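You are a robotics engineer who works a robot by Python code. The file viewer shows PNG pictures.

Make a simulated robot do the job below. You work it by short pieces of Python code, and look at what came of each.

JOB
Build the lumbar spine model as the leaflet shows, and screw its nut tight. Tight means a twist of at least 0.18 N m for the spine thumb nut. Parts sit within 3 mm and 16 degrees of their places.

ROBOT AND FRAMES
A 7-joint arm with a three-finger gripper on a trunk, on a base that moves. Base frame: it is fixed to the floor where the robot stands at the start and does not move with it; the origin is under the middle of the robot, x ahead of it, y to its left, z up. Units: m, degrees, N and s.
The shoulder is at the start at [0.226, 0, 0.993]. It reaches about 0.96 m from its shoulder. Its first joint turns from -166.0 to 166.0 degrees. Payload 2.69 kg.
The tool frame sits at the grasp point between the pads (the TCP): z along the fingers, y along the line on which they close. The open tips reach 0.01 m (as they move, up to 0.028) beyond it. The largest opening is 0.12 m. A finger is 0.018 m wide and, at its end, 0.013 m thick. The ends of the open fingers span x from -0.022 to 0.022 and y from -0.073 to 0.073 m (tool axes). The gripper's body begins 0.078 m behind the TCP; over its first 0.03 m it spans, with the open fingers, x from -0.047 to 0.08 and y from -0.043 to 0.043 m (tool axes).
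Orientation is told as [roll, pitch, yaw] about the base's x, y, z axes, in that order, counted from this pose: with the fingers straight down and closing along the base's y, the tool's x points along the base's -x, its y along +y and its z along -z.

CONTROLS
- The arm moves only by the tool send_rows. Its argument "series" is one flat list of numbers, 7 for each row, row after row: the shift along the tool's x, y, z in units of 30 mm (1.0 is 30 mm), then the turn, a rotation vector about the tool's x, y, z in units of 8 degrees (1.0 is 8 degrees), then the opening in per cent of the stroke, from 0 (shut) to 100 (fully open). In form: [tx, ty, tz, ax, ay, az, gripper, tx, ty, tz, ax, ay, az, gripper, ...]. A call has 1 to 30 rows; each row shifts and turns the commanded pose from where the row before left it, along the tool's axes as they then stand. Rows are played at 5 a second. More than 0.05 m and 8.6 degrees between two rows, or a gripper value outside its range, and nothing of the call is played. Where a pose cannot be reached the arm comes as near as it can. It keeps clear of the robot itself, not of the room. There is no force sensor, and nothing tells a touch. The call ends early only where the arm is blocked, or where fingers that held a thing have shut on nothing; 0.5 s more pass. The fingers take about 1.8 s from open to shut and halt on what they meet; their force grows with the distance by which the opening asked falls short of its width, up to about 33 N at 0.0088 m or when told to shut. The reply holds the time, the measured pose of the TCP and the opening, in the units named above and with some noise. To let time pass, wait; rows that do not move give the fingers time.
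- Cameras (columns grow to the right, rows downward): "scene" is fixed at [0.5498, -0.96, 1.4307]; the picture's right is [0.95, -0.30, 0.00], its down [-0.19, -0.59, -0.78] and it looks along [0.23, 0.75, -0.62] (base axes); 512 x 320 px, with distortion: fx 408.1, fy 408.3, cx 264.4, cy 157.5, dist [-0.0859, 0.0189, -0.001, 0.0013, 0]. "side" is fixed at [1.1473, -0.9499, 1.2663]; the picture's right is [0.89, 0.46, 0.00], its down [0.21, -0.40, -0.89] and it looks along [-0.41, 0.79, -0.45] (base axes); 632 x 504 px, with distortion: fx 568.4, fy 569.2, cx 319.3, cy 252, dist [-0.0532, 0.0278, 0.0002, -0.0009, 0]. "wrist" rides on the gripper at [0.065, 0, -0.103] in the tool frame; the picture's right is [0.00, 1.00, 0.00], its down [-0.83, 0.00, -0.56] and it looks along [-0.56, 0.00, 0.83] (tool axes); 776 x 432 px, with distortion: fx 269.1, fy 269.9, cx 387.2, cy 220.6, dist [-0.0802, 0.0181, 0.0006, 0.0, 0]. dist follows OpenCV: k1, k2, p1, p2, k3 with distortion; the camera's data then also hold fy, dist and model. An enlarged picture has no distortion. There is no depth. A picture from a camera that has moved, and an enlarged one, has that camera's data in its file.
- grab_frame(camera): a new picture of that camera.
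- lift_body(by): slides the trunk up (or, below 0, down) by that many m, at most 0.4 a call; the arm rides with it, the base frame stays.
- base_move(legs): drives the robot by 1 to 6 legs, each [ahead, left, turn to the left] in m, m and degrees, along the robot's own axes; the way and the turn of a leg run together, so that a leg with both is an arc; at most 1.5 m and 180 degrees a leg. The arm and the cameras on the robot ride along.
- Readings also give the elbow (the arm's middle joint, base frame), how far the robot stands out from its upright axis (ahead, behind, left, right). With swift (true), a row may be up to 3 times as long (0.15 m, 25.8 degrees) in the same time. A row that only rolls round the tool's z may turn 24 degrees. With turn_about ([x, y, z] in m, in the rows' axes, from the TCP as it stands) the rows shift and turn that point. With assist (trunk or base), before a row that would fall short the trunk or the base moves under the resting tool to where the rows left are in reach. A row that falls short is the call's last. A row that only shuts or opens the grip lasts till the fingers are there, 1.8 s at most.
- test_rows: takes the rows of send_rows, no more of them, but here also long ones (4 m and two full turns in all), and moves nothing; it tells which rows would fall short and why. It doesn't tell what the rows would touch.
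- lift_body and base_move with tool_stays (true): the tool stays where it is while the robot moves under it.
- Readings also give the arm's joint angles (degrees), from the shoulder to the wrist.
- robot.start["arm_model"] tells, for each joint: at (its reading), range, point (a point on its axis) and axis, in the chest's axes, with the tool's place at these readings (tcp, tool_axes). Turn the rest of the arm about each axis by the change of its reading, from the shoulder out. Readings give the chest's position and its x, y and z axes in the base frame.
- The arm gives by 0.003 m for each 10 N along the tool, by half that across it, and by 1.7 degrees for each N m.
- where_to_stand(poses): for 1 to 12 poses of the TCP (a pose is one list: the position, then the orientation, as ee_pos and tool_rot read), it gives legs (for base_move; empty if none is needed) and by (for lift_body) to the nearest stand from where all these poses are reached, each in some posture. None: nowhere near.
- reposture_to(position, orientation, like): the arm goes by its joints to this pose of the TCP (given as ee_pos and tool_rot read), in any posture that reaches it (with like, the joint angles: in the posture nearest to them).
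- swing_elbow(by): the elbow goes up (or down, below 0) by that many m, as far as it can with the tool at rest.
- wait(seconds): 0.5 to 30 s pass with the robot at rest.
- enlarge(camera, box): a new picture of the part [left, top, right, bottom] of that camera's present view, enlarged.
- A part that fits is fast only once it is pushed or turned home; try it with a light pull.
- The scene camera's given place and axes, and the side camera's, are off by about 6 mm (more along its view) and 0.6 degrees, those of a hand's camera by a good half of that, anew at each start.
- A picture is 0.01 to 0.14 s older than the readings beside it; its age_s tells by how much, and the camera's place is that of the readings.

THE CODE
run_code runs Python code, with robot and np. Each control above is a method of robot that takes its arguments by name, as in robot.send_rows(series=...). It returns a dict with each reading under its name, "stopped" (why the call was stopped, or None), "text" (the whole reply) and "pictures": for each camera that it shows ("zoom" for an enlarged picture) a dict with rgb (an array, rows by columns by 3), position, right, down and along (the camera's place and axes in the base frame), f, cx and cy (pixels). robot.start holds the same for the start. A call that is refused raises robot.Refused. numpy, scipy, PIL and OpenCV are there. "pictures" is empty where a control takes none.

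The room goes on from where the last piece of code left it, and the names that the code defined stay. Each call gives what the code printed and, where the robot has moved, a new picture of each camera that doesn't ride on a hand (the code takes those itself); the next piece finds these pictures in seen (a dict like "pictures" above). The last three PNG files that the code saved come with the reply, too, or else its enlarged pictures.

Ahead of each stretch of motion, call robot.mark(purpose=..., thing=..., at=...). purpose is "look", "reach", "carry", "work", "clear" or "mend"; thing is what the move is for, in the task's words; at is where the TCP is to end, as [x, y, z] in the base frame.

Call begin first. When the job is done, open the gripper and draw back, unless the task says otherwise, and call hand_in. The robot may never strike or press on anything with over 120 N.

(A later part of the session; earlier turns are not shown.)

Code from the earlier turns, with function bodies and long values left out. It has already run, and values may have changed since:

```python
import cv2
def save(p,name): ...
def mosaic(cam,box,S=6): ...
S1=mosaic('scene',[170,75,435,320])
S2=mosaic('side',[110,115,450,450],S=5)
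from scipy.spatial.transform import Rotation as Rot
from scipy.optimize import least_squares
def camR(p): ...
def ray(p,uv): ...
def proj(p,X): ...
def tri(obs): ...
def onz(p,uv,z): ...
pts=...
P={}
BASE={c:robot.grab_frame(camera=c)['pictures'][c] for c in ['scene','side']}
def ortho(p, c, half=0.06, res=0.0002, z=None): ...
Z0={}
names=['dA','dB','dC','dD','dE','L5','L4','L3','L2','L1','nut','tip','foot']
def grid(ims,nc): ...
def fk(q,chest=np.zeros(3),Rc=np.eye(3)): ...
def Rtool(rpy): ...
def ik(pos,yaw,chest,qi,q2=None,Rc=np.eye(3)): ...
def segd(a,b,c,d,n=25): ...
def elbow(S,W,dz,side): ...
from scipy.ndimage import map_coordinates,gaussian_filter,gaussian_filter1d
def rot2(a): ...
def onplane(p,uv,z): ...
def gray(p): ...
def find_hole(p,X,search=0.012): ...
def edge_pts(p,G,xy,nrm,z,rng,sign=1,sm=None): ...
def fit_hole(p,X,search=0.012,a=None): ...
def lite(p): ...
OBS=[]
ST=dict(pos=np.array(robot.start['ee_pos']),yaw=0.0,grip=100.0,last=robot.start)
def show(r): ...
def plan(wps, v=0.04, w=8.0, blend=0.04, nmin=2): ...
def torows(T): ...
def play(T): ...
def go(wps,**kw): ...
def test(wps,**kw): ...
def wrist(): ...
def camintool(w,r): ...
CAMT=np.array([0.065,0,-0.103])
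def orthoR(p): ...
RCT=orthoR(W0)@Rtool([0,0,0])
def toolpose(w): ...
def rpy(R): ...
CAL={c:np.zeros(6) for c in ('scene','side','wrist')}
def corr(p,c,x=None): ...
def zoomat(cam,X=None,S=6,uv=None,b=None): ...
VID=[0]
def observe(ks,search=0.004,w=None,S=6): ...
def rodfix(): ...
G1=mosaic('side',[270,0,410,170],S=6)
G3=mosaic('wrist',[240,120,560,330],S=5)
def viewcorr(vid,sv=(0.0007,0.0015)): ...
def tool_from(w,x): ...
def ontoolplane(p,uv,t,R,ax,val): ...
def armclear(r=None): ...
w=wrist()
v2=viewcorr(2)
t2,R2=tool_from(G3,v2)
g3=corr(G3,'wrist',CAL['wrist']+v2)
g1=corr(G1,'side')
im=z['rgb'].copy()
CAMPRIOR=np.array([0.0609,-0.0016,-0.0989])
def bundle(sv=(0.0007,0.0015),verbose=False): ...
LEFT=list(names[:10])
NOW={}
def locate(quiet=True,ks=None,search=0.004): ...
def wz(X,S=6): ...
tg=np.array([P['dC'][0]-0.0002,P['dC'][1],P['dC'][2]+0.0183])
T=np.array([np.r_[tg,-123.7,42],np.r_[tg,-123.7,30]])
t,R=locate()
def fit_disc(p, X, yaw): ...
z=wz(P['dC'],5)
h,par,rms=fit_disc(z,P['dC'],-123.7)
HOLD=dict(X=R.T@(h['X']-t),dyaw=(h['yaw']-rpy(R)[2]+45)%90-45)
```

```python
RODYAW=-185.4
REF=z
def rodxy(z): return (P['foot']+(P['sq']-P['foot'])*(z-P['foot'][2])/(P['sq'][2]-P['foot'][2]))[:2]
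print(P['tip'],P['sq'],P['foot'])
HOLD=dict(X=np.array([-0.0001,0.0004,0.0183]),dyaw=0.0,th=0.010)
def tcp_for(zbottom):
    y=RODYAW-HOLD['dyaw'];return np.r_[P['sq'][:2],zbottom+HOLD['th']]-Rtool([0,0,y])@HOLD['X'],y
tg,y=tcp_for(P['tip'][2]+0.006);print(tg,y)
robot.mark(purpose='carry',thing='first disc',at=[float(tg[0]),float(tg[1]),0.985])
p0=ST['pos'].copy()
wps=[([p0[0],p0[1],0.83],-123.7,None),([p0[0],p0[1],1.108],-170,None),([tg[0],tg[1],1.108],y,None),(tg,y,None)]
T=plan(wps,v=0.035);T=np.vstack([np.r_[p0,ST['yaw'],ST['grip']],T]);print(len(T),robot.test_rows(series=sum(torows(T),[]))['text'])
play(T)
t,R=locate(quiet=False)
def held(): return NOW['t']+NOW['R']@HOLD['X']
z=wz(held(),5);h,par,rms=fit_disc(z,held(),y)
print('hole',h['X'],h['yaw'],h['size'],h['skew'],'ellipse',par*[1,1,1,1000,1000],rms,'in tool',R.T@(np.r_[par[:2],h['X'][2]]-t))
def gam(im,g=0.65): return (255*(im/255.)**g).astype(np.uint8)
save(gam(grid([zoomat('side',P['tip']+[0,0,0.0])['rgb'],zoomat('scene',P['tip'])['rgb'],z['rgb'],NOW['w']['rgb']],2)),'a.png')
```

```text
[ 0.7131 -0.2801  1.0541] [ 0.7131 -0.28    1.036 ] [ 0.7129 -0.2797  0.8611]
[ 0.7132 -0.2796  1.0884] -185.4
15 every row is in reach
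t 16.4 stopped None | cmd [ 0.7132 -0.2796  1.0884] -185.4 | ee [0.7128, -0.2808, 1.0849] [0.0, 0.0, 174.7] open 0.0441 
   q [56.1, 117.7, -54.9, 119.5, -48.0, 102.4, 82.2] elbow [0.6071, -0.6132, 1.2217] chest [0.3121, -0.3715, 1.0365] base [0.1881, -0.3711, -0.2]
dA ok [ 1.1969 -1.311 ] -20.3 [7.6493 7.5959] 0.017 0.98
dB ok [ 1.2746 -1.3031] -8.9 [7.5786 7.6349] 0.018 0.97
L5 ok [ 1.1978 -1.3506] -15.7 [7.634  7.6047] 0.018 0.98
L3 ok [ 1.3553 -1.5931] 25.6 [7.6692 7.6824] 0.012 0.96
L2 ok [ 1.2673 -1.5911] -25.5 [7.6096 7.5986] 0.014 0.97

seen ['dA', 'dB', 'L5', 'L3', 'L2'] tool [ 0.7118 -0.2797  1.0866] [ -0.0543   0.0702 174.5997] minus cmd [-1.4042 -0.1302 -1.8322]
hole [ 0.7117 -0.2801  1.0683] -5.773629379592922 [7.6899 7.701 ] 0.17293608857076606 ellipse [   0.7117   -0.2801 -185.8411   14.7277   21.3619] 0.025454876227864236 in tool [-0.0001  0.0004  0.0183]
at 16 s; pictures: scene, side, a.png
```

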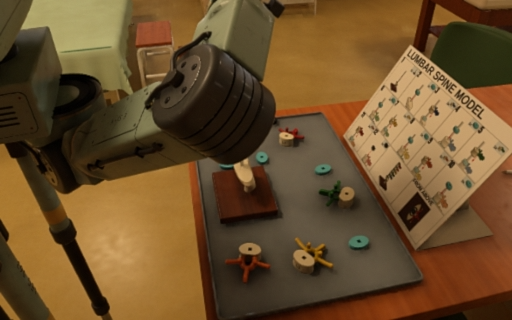

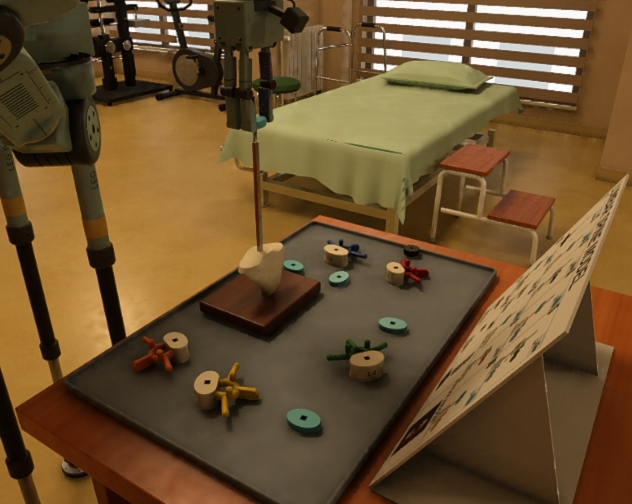

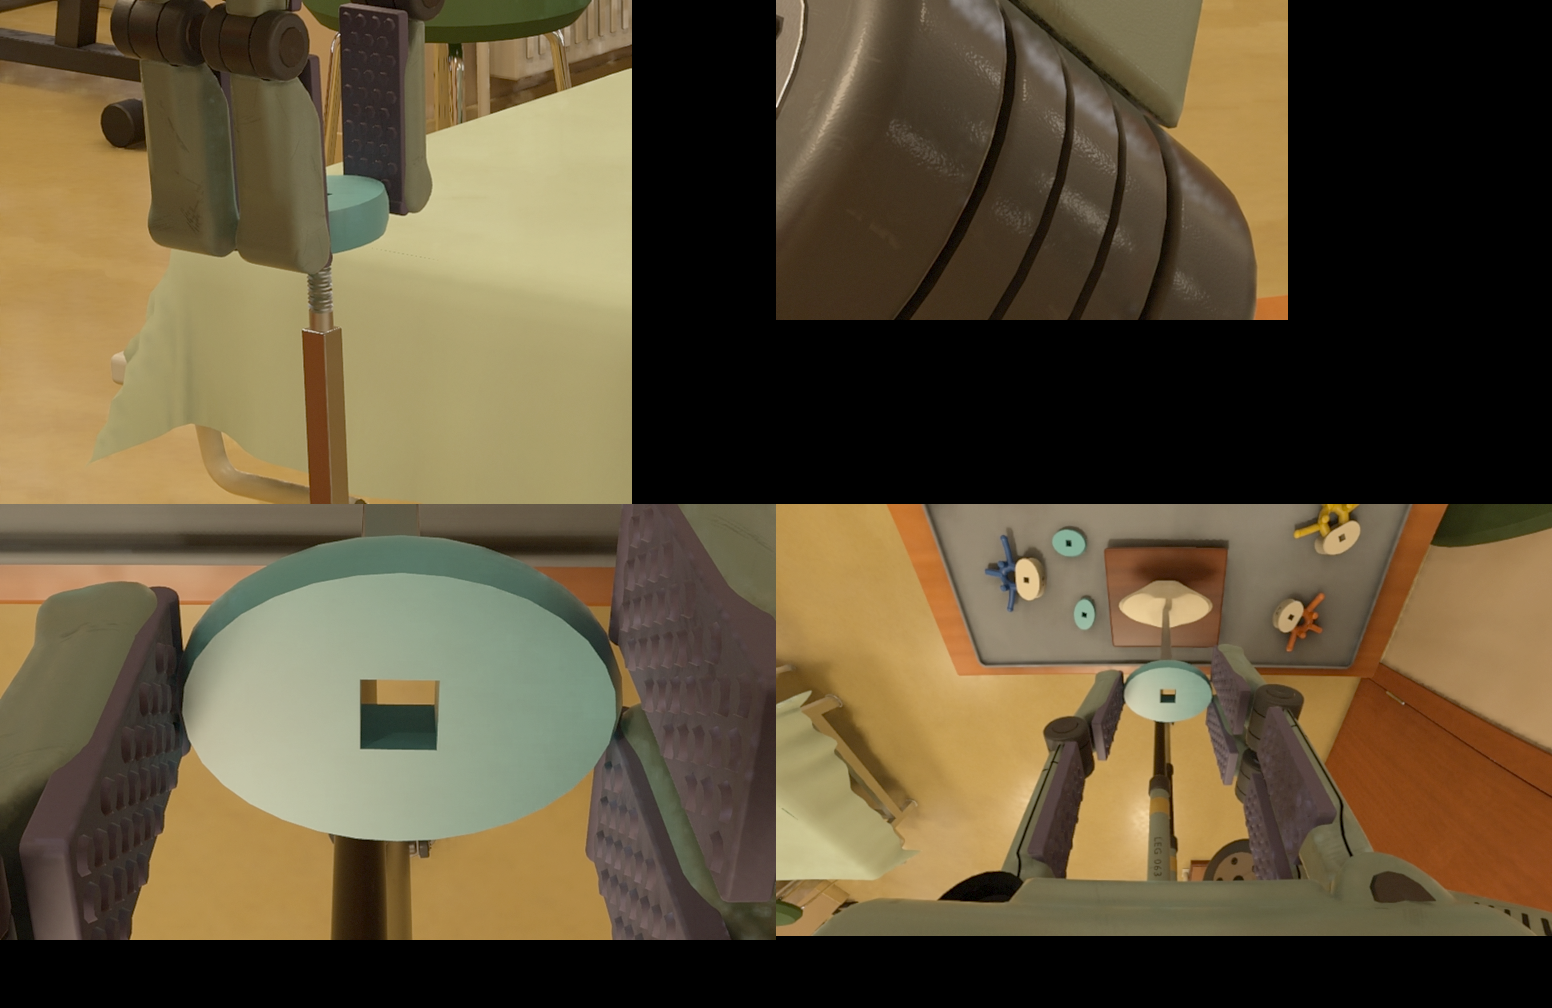

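```python
s=bundle(verbose=True)
def relocate():
    vx=viewcorr(VID[0]);t,R=tool_from(NOW['w'],vx);NOW.update(vx=vx,t=t,R=R);print('tool',t,rpy(R),'minus cmd',(t-ST['pos'])*1000);return t,R
t,R=relocate()
def rod_edges(p,zs,c=None,hw=0.0035,rng=0.0012):
    out=[]
    rgb=gaussian_filter(p['rgb'].astype(float),(0.6,0.6,0))
    for zz in zs:
        cc=rodxy(zz) if c is None else c
        v=cc-p['position'][:2];D=np.linalg.norm(v);v/=D;n=np.array([v[1],-v[0]])
        cor=np.array([[1,1],[1,-1],[-1,1],[-1,-1]])*hw@rot2(RODYAW).T
        l=(cor@n)*D/(D+cor@v);res=[]
        for e in (l.min(),l.max()):
            s=e+np.linspace(-rng,rng,81)
            I=0
            for dz in np.linspace(-0.002,0.002,9):
                uv=proj(p,np.c_[cc+s[:,None]*n,np.full(81,zz+dz)])
                I=I+np.stack([map_coordinates(rgb[...,k],[uv[:,1],uv[:,0]],order=1,mode='nearest') for k in range(3)],1)
            if uv.min()<0 or uv[:,0].max()>rgb.shape[1] or uv[:,1].max()>rgb.shape[0]: res.append(np.nan);continue
            g=np.linalg.norm(gaussian_filter1d(I,3,axis=0,order=1,mode='nearest'),axis=1);res.append((s[g.argmax()]-e)*1000)
        out.append([zz,res[0],res[1],(res[0]+res[1])/2])
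    return np.array(out),n
for c in BASE:
    for k,zs in (('tip',[1.03,1.022,1.014,1.006]),('foot',[0.90,0.89,0.88])):
        o,n=rod_edges(corr(Z0[k][c],c),zs);print(c,n);print(o)
for zs in ([1.025,1.02,1.01,1.0],[0.95,0.94,0.93,0.92]):
    zr=wz(np.r_[rodxy(1),np.mean(zs)]);o,n=rod_edges(zr,zs);print('wrist',n);print(o)
save(gam(zr['rgb']),'a.png');print(P['sq'],P['tip'],P['foot'],held())
```

```text
scene [ 1.3688 -2.1413 -2.162 ] [-0.1191 -0.09   -0.138 ] rms 0.64
side [ 4.4104 -1.4723  0.2151] [ 0.3251 -0.4828  0.2891] rms 0.43
wrist [-1.55    1.1561  5.7118] [-0.2875  0.2714  0.1523] rms 0.24
L1 [ 0.8819 -0.111   0.7923]
L2 [ 0.6798 -0.4556  0.7923]
L3 [ 0.7741 -0.5075  0.7923]
L4 [ 0.9347 -0.3685  0.7923]
L5 [ 0.7603 -0.097   0.7923]
dA [ 0.7046 -0.1598  0.7763]
dB [ 0.796  -0.16    0.7763]
dC [ 0.8277 -0.2715  0.7763]
dD [ 0.9293 -0.2515  0.7763]
dE [ 0.9042 -0.4922  0.7763]
[[ 0.2402 -0.383   0.026  -0.838   0.2345 -1.2481]
 [ 0.6194  0.8002 -0.3598 -1.2005 -0.2726 -0.0196]
 [-0.51    0.3944  1.1346 -0.6494  0.7152  1.2661]
 [ 1.3047 -0.4444 -0.8977  0.1946  0.0011  0.0343]
 [ 0.2306 -0.6187 -0.6393  1.8456 -1.1271  0.7155]
 [-0.058   0.3289  0.9372  0.2447 -0.0061 -0.4779]
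 [-0.6716  0.5513  0.4398  0.258   0.6954 -0.0907]]
tool [ 0.7123 -0.28    1.0867] [ -0.0355   0.0881 174.5956] minus cmd [-0.9307 -0.4252 -1.6424]
scene [ 0.9727 -0.232 ]
[[ 1.03  -0.21  -0.3   -0.255]
 [ 1.022 -0.21  -0.33  -0.27 ]
 [ 1.014 -0.21  -0.3   -0.255]
 [ 1.006 -0.18  -0.36  -0.27 ]]
scene [ 0.9728 -0.2317]
[[ 0.9   -0.09   0.06  -0.015]
 [ 0.89   0.12  -0.12   0.   ]
 [ 0.88   0.12  -0.06   0.03 ]]
side [0.8361 0.5486]
[[ 1.03   0.27  -0.06   0.105]
 [ 1.022  0.27  -0.06   0.105]
 [ 1.014  0.27  -0.06   0.105]
 [ 1.006  0.3   -0.03   0.135]]
side [0.8361 0.5486]
[[ 0.9    0.3   -0.06   0.12 ]
 [ 0.89   0.27  -0.09   0.09 ]
 [ 0.88   0.3   -0.03   0.135]]
wrist [0.0674 0.9977]
[[ 1.025 -0.36   1.14   0.39 ]
 [ 1.02   0.87   0.36   0.615]
 [ 1.01   0.42   0.51   0.465]
 [ 1.     0.72   0.06   0.39 ]]
wrist [0.0692 0.9976]
[[ 0.95   0.63   0.03   0.33 ]
 [ 0.94   0.63  -0.03   0.3  ]
 [ 0.93   0.42   0.27   0.345]
 [ 0.92   0.42   0.21   0.315]]
[ 0.7133 -0.2803  1.0362] [ 0.7134 -0.2804  1.0543] [ 0.7131 -0.28    0.8612] [ 0.7122 -0.2804  1.0684]
at 16 s; pictures: a.png
```

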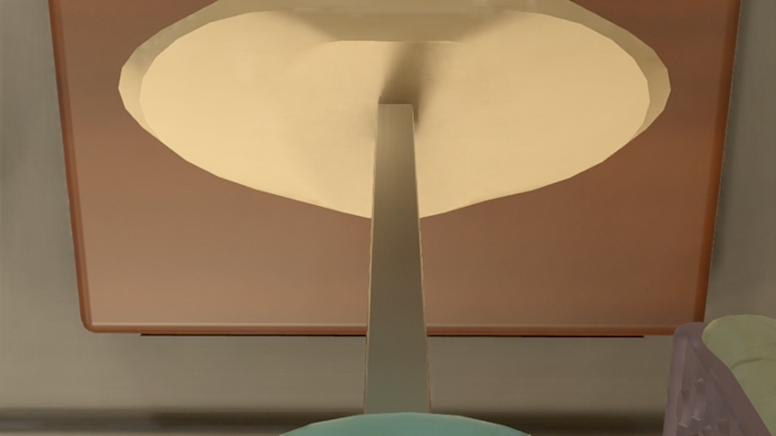

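```python
ROD=np.array([0.71314,-0.27986]);ZTIP=1.0543;ZSQ=1.0362;ZFOOT=0.8612
for k,zz in (('tip',ZTIP),('sq',ZSQ),('foot',ZFOOT)): P[k]=np.r_[ROD,zz]
tg,y=tcp_for(ZSQ+0.004)
go([(tg,y,None)],v=0.008)
def check_disc():
    t,R=locate()
    z=wz(held(),5);h,par,rms=fit_disc(z,held(),RODYAW)
    print('ellipse-rod',(par[:2]-ROD)*1000,'yaw',par[2]-RODYAW,par[3:]*1000,round(rms,3),'in tool',R.T@(np.r_[par[:2],h['X'][2]]-t),'bottom',held()[2]-HOLD['th'])
    o=ortho(z,np.r_[ROD,ZTIP],0.01,0.00005);cv2.circle(o,(200,200),40,(255,0,0),1)
    save(gam(grid([zoomat('side',P['sq'])['rgb'],o,z['rgb'],NOW['w']['rgb']],2)),'a.png')
def fit_disc(p,X,yaw):
    G=p['rgb'][...,1].astype(float)
    par=np.array([X[0],X[1],yaw,0.0147,0.02135]);a=np.radians(np.r_[np.arange(-55,56,2),np.arange(125,236,2)])
    for rng in (0.0012,0.0008,0.0005):
        loc=np.c_[par[3]*np.cos(a),par[4]*np.sin(a)];n=np.c_[np.cos(a)/par[3],np.sin(a)/par[4]];n/=np.linalg.norm(n,axis=1)[:,None]
        E,wt=edge_pts(p,G,par[:2]+loc@rot2(par[2]).T,n@rot2(par[2]).T,X[2],rng,sign=0)
        def f(q):
            l=(E-q[:2])@rot2(q[2]);return (np.sqrt((l[:,0]/q[3])**2+(l[:,1]/q[4])**2)-1)*16
        s=least_squares(f,par,x_scale=[1e-3,1e-3,10,1e-3,1e-3],loss='soft_l1',f_scale=0.05);par=s.x
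    return dict(X=X),par,np.sqrt(np.mean(s.fun**2))
check_disc()
```

```text
t 17.5 stopped None | cmd [ 0.7133 -0.2795  1.0685] -185.4 | ee [0.7131, -0.2797, 1.0685] [0.0, 0.0, 174.7] open 0.0441 
   q [56.2, 116.7, -56.6, 121.7, -49.4, 100.5, 82.6] elbow [0.6097, -0.617, 1.2166] chest [0.312, -0.3715, 1.0366] base [0.1881, -0.3711, -0.2]
seen ['dA', 'dB', 'L5', 'L3', 'L2'] tool [ 0.7122 -0.2793  1.0686] [ -0.0708   0.1855 174.6706] minus cmd [-1.051   0.1654  0.0807]
ellipse-rod [-1.1687  0.1369] yaw -0.3405558932818735 [14.7226 21.3682] 0.026 in tool [-0.0003  0.0005  0.0183] bottom 1.0402800045851568
at 18 s; pictures: scene, side, a.png
```

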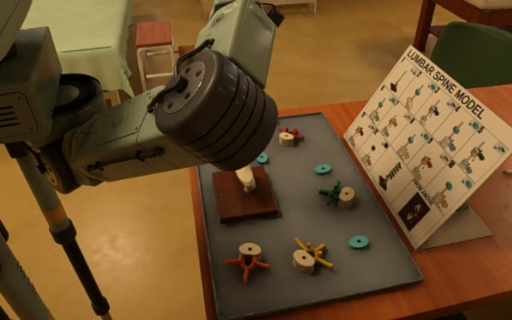

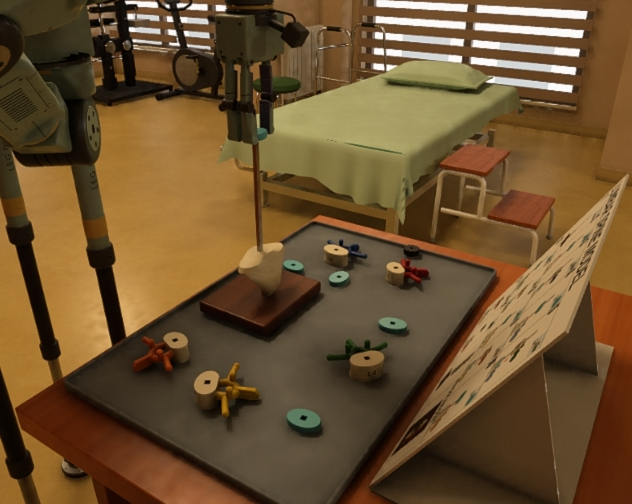

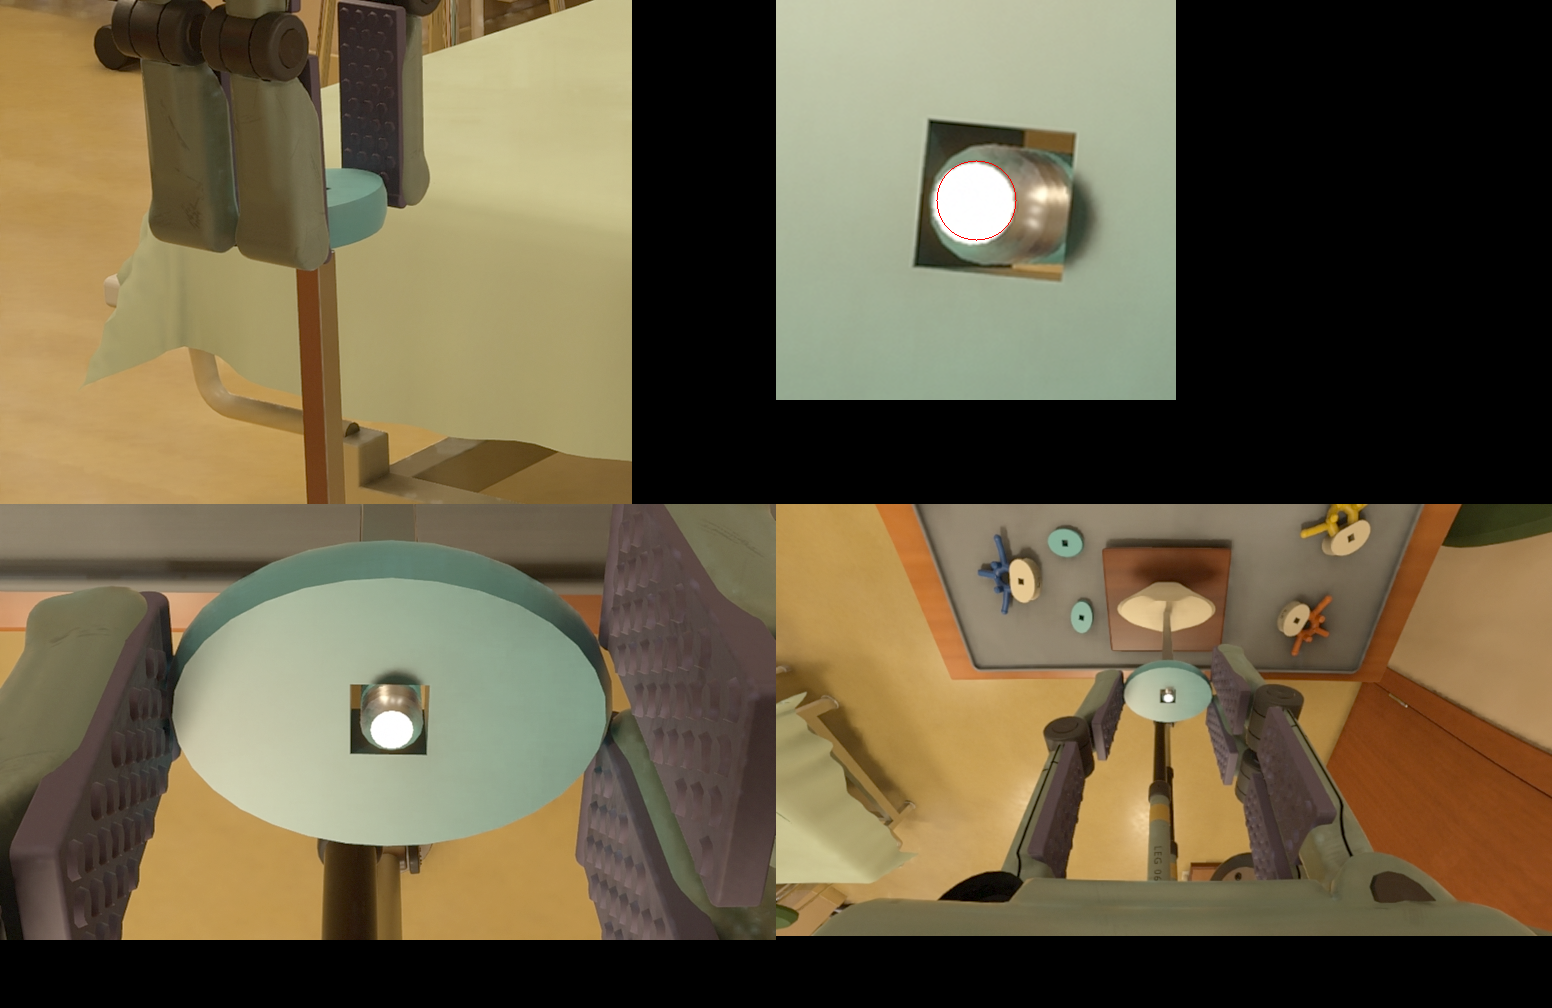

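```python
def rebase(dxyz):  # the commanded pose really lies this much off what I had noted
    ST['pos']=ST['pos']+np.array(dxyz)
rebase([-0.00105,0.0001,0])
HOLD['dyaw']=-0.3
tg,y=tcp_for(ZSQ+0.001);go([(tg,y,None)],v=0.004)
check_disc()
```

```text
t 18.4 stopped None | cmd [ 0.7133 -0.2795  1.0655] -185.1 | ee [0.7143, -0.2822, 1.0661] [0.0, 0.1, 174.7] open 0.0441 
   q [56.4, 116.4, -56.9, 122.0, -49.7, 100.3, 82.5] elbow [0.6094, -0.6175, 1.2116] chest [0.312, -0.3715, 1.0366] base [0.1881, -0.3711, -0.2]
seen ['dA', 'dB', 'L5', 'L3', 'L2'] tool [ 0.7132 -0.2804  1.0659] [ -0.0484   0.1368 174.6732] minus cmd [-0.0749 -0.9124  0.4032]
ellipse-rod [-0.2095 -0.9456] yaw -0.3530823383638051 [14.7281 21.3643] 0.026 in tool [-0.0003  0.0005  0.0183] bottom 1.0376026533491522
at 18 s; pictures: scene, side, a.png
```

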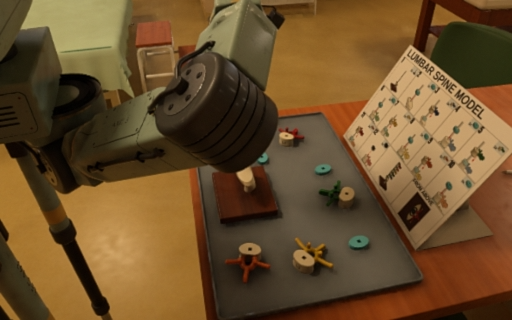

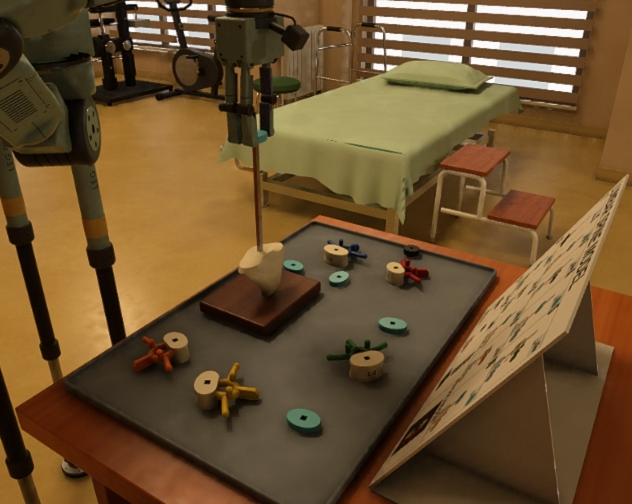

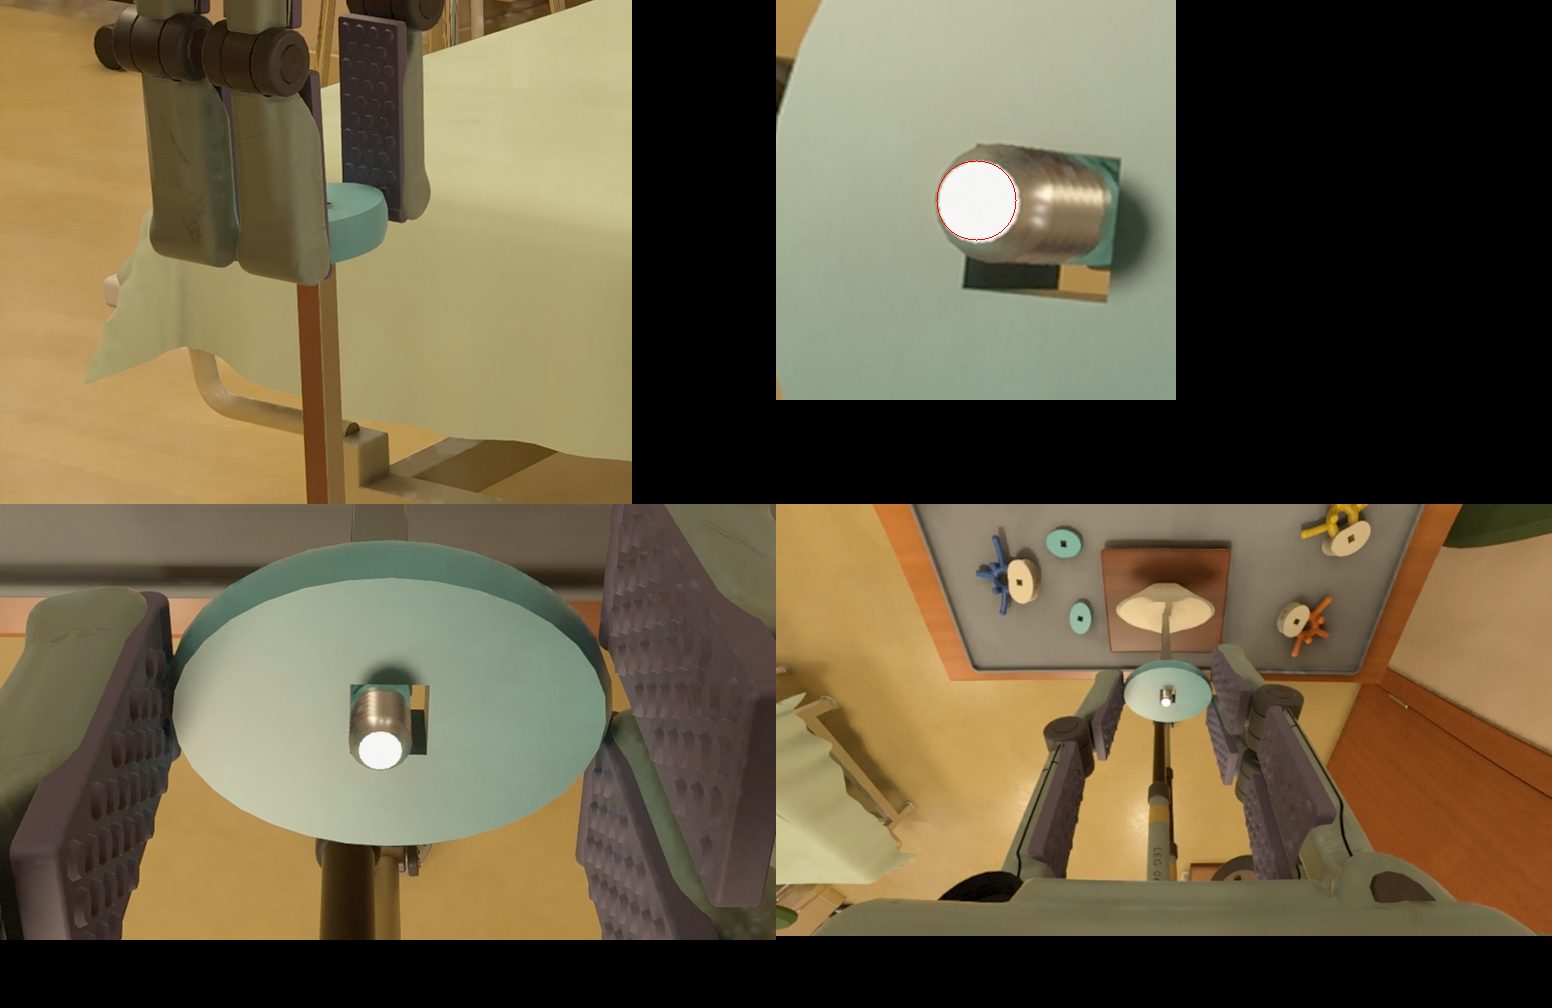

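```python
rebase([-0.0001,-0.0007,0])
tg,y=tcp_for(ZSQ+0.0003);go([(tg,y,None)],v=0.004)
check_disc()
```

```text
t 19.0 stopped None | cmd [ 0.7133 -0.2795  1.0648] -185.1 | ee [0.7137, -0.282, 1.0638] [0.0, 0.1, 174.7] open 0.0441 
   q [56.3, 116.4, -57.0, 122.1, -49.8, 100.1, 82.6] elbow [0.6129, -0.6166, 1.2165] chest [0.312, -0.3715, 1.0366] base [0.1881, -0.3711, -0.2]
seen ['dA', 'dB', 'L5', 'L3', 'L2'] tool [ 0.7133 -0.2799  1.0647] [ -0.0462   0.1562 174.6705] minus cmd [ 0.0372 -0.4226 -0.077 ]
ellipse-rod [-0.0936 -0.4578] yaw -0.356069525834954 [14.7291 21.3639] 0.026 in tool [-0.0003  0.0005  0.0183] bottom 1.0364224326863891
at 19 s; pictures: scene, side, a.png
```

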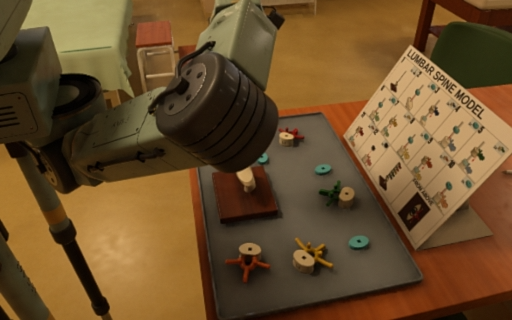

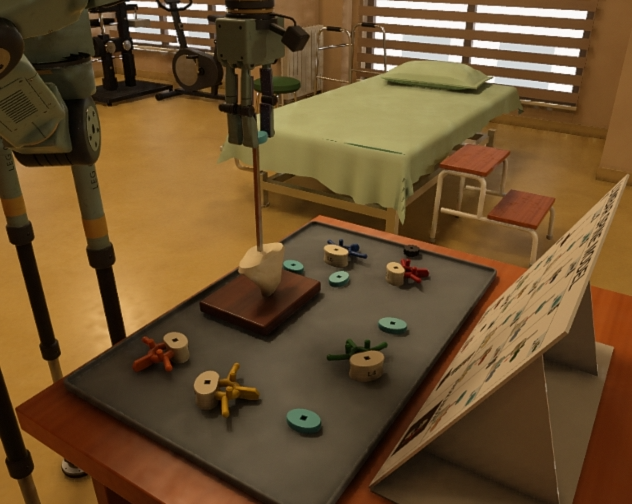

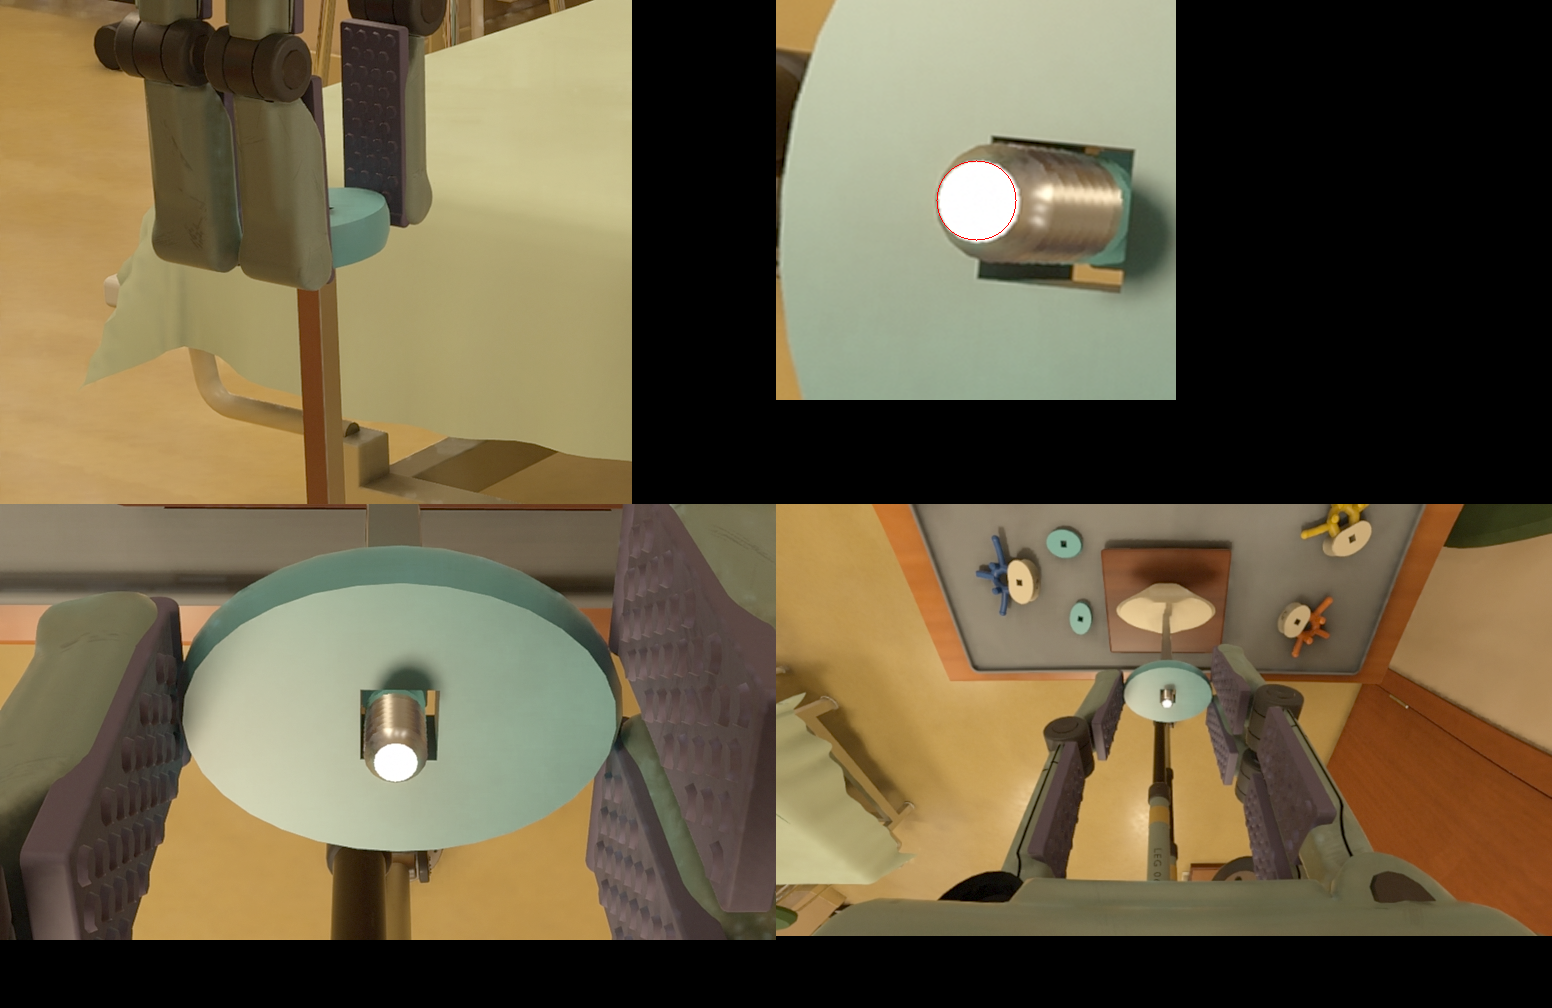

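```python
rebase([0,-0.0003,0])
tg,y=tcp_for(ZSQ)
play(np.array([np.r_[tg-[0,0,d],y,ST['grip']] for d in (0.0003,0.0015,0.004)]))
check_disc()
```

```text
t 19.9 stopped None | cmd [ 0.7133 -0.2795  1.0605] -185.1 | ee [0.7153, -0.2805, 1.0611] [0.0, 0.1, 174.7] open 0.0441 
   q [56.2, 116.2, -57.5, 122.6, -50.2, 99.7, 82.7] elbow [0.6114, -0.6179, 1.2134] chest [0.312, -0.3715, 1.0365] base [0.1881, -0.3711, -0.2]
seen ['dA', 'dB', 'L5', 'L3', 'L2'] tool [ 0.7137 -0.2792  1.0605] [ -0.0664   0.18   174.6569] minus cmd [ 0.4587  0.3147 -0.0155]
ellipse-rod [0.3359 0.2849] yaw -0.355593359373529 [14.7279 21.3584] 0.027 in tool [-0.0003  0.0005  0.0183] bottom 1.0321837945349226
at 20 s; pictures: scene, side, a.png
```

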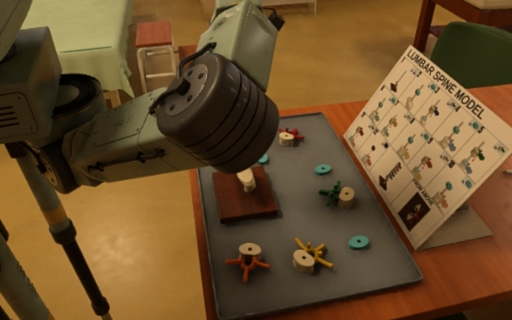

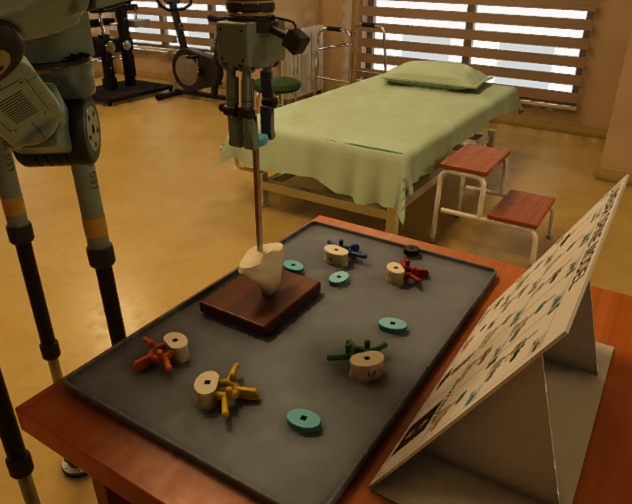

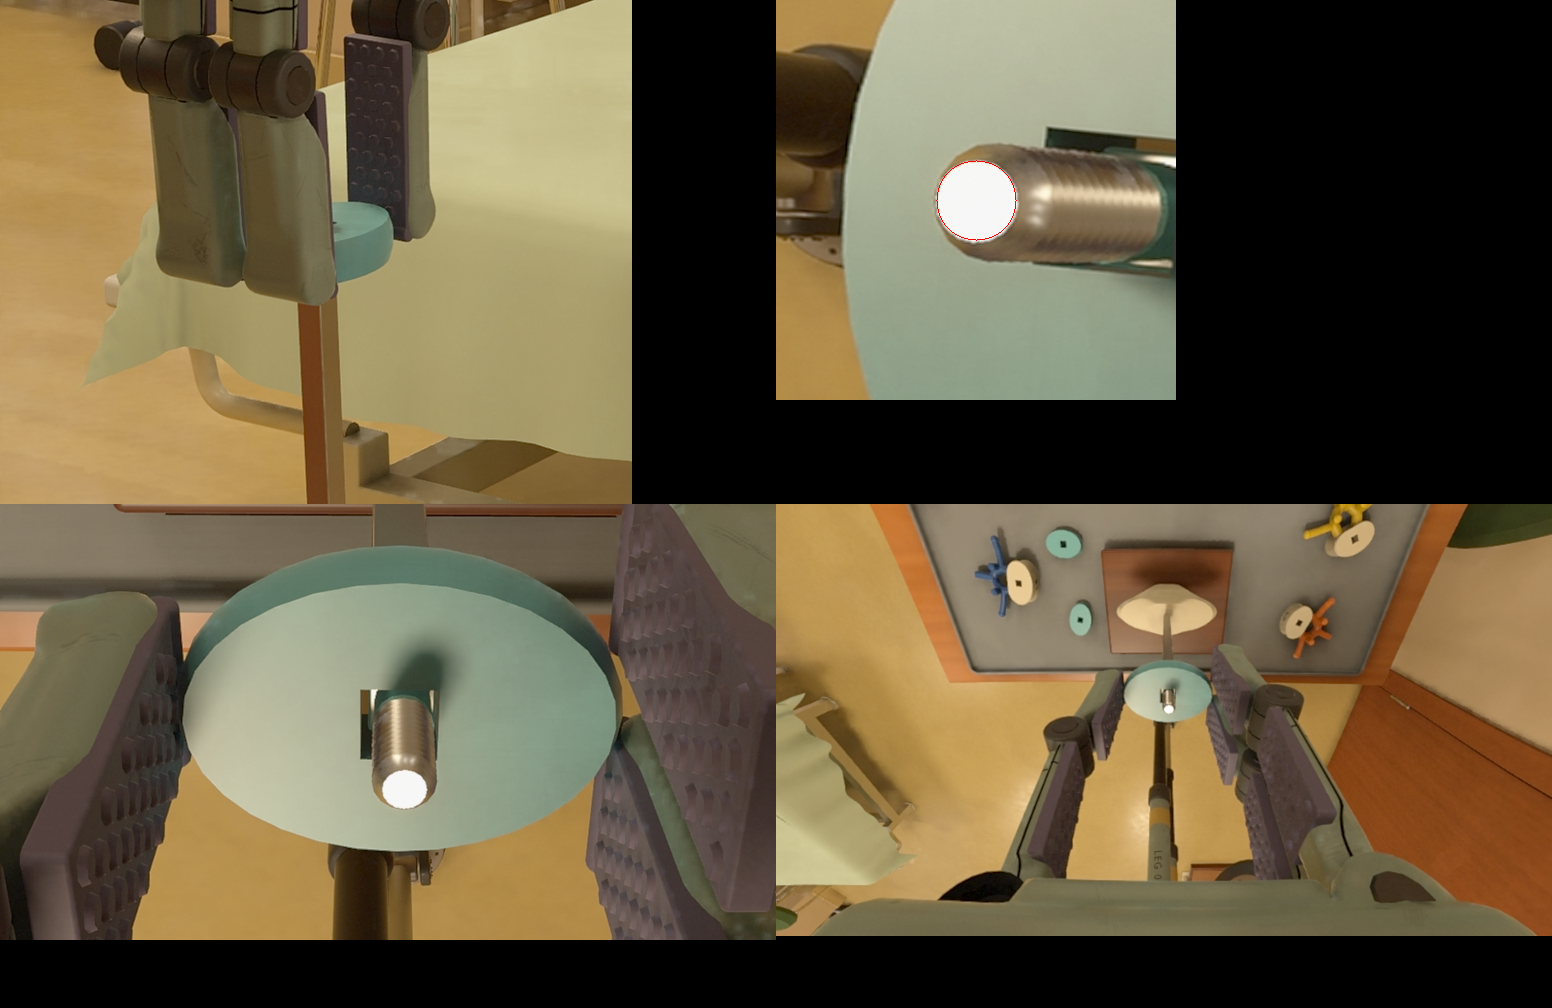

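```python
rebase([0.0005,0.0002,0])
tg,y=tcp_for(ZSQ);tg[2]=0.987
go([(tg,y,None)],v=0.016)
robot.mark(purpose='clear',thing='first disc',at=[float(tg[0]),float(tg[1]),1.10])
play(np.array([np.r_[tg,y,53]]))
t,R=locate()
def look(zc=0.93):
    save(gam(grid([zoomat('side',np.r_[ROD,zc],S=2.6)['rgb'],NOW['w']['rgb']],2)),'a.png')
look()
```

```text
t 21.6 stopped None | cmd [ 0.7133 -0.2795  0.987 ] -185.1 | ee [0.7135, -0.2799, 0.9882] [-0.1, 0.2, 174.7] open 0.0441 
   q [56.4, 111.8, -65.2, 130.6, -57.7, 93.0, 85.0] elbow [0.6164, -0.6302, 1.1847] chest [0.312, -0.3715, 1.0369] base [0.1881, -0.3711, -0.2]
t 22.3 stopped None | cmd [ 0.7133 -0.2795  0.987 ] -185.1 | ee [0.7135, -0.2799, 0.9882] [0.1, 0.1, 175.2] open 0.0638 
   q [56.4, 111.8, -65.2, 130.6, -57.7, 93.1, 84.6] elbow [0.6221, -0.6292, 1.1829] chest [0.312, -0.3715, 1.0369] base [0.1881, -0.3711, -0.2]
seen ['dA', 'dB', 'L5', 'L3', 'L2'] tool [ 0.7129 -0.2797  0.9876] [ -0.0715   0.2954 175.1726] minus cmd [-0.3627 -0.258   0.5704]
at 22 s; pictures: scene, side, a.png
```

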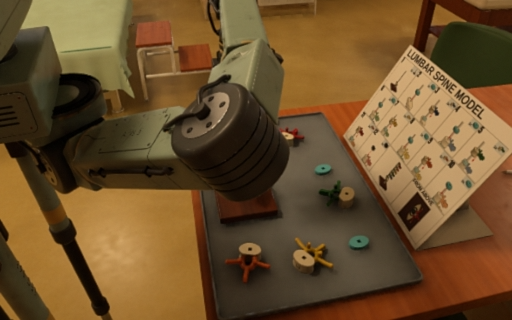

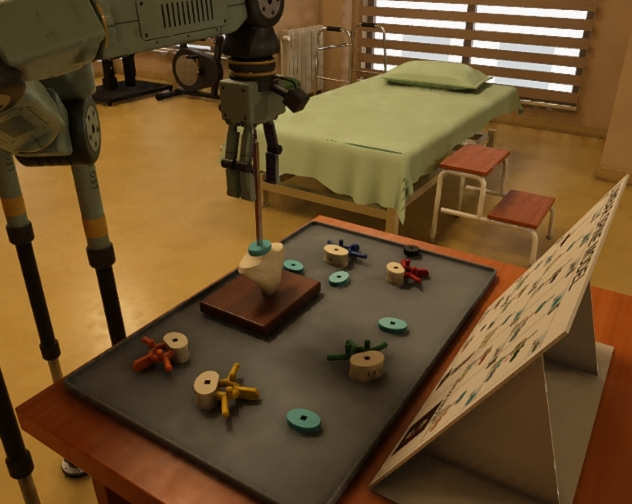

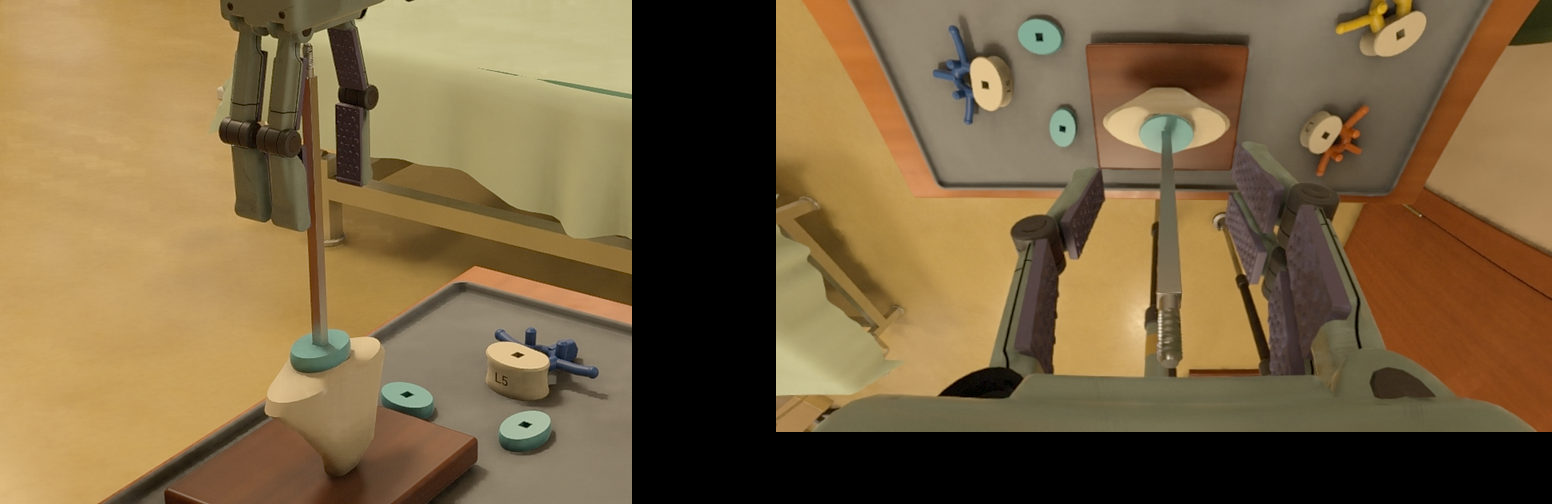

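```python
ks=[k for k in names[:11] if k!='dC'];print('         ',ks)
for dz in (0.05,0.19):
  for sx,sy in [(0.412,-0.372),(0.41,-0.2),(0.41,-0.1),(0.41,-0.05),(0.41,0),(0.41,0.05),(0.41,0.1),(0.33,-0.1),(0.33,-0.05),(0.33,0),(0.33,0.05),(0.28,-0.1),(0.28,-0.05),(0.28,0)]:
        S=np.array([sx,sy,1.036]);o=[]
        for k in ks:
            W=P[k]+[0,0,0.235+0.016];e=elbow(S,W,dz,-1)
            o.append(-1 if e is None else int(1000*min(segd(W,e,P['tip'],P['foot']),segd(S,e,P['tip'],P['foot']))))
        print(dz,sx,sy,o)
def ell(a,b,z,yaw=None,c=None,n=48):
    t=np.linspace(0,2*np.pi,n,endpoint=False);return np.c_[(ROD if c is None else c)+np.c_[a*np.cos(t),b*np.sin(t)]@rot2(RODYAW if yaw is None else yaw).T,np.full(n,z)]
def draw(p,Xs,sc=1.5,g=0.65):
    im=gam(cv2.resize(p['rgb'],None,fx=sc,fy=sc,interpolation=cv2.INTER_CUBIC),g)
    for u in proj(p,np.vstack(Xs)): cv2.circle(im,(int(round((u[0]+.5)*sc-.5)),int(round((u[1]+.5)*sc-.5))),1,(255,0,0),-1)
    return im
zs=zoomat('side',P['foot']+[0,0,0.01]);a=draw(zs,[ell(0.0147,0.02135,ZFOOT+0.010)])
YAW=dict(L5=74.3,L4=137.3,L3=25.7,L2=-115.4,L1=41.3)
zl=wz(P['L5']+[0,0.012,-0.01],4.0);zs=zoomat('side',P['L5']);
def localortho(p,k,dz,half=0.06,res=0.0002):
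    n=int(round(2*half/res));g=(np.arange(n)-n/2)*res
    L=np.stack(np.meshgrid(g+0.015,-g),-1)@rot2(YAW[k]).T+P[k][:2]
    uv=proj(p,np.dstack([L,np.full((n,n),P[k][2]+dz)])).astype(np.float32);im=gam(cv2.remap(p['rgb'],uv[...,0],uv[...,1],cv2.INTER_CUBIC),0.5)
    for x in (0,0.01,0.022): im[::4,int((x-0.015)/res+n/2)]=(255,0,0)
    for yy in (-0.03,0,0.03): im[int(n/2-yy/res),::4]=(255,0,0)
    return im
save(a,'a.png');save(grid([localortho(p,'L5',-0.009) for p in (zl,zs,corr(Z0['L5']['scene'],'scene'))],3),'b.png')
```

```text
['dA', 'dB', 'dD', 'dE', 'L5', 'L4', 'L3', 'L2', 'L1', 'nut']
0.05 0.412 -0.372 [3, 63, 161, 280, 48, 216, 235, 178, 103, 74]
0.05 0.41 -0.2 [42, 20, 109, 231, 13, 165, 233, 178, 58, 49]
0.05 0.41 -0.1 [77, 18, 64, 175, 48, 118, 217, 178, 20, 25]
0.05 0.41 -0.05 [92, 39, 39, 135, 74, 89, 201, 178, 24, 36]
0.05 0.41 0 [104, 58, 15, 80, 99, 57, 180, 177, 48, 63]
0.05 0.41 0.05 [113, 76, 20, -1, 122, 23, 151, 173, 75, 96]
0.05 0.41 0.1 [118, 93, 48, -1, 142, 40, 100, 164, 103, 131]
0.05 0.33 -0.1 [85, 35, 34, 131, 71, 85, 214, 178, 32, 61]
0.05 0.33 -0.05 [96, 51, 13, -1, 91, 51, 196, 178, 53, 83]
0.05 0.33 0 [106, 68, 23, -1, 111, 17, 170, 178, 76, 109]
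0.05 0.33 0.05 [113, 83, 52, -1, 130, -1, 118, 173, 100, 137]
0.05 0.28 -0.1 [90, 46, 11, -1, 87, 41, 208, 178, 57, 99]
0.05 0.28 -0.05 [100, 61, 27, -1, 104, -1, 186, 178, 76, 119]
0.05 0.28 0 [108, 76, 58, -1, 121, -1, 146, 178, 98, 142]
0.19 0.412 -0.372 [44, 70, 146, 268, 88, 203, 235, 178, 121, 131]
0.19 0.41 -0.2 [62, 57, 114, 205, 87, 154, 227, 178, 112, 149]
0.19 0.41 -0.1 [87, 64, 98, 154, 103, 118, 201, 178, 113, 157]
0.19 0.41 -0.05 [99, 75, 98, 116, 116, 98, 181, 177, 120, 165]
0.19 0.41 0 [109, 87, 98, 73, 132, 78, 162, 171, 132, 177]
0.19 0.41 0.05 [116, 100, 95, -1, 148, 58, 134, 160, 147, 194]
0.19 0.41 0.1 [119, 113, 111, -1, 162, 56, 96, 150, 165, 214]
0.19 0.33 -0.1 [95, 76, 71, 115, 118, 81, 194, 178, 130, 189]
0.19 0.33 -0.05 [104, 86, 71, -1, 130, 55, 179, 176, 142, 199]
0.19 0.33 0 [112, 98, 81, -1, 143, 25, 153, 169, 156, 213]
0.19 0.33 0.05 [117, 110, 91, -1, 156, -1, 118, 163, 173, 229]
0.19 0.28 -0.1 [101, 86, 52, -1, 130, 39, 191, 178, 135, 188]
0.19 0.28 -0.05 [108, 97, 63, -1, 141, -1, 171, 175, 148, 211]
0.19 0.28 0 [114, 108, 80, -1, 152, -1, 142, 170, 155, 224]
at 22 s; pictures: a.png, b.png
```

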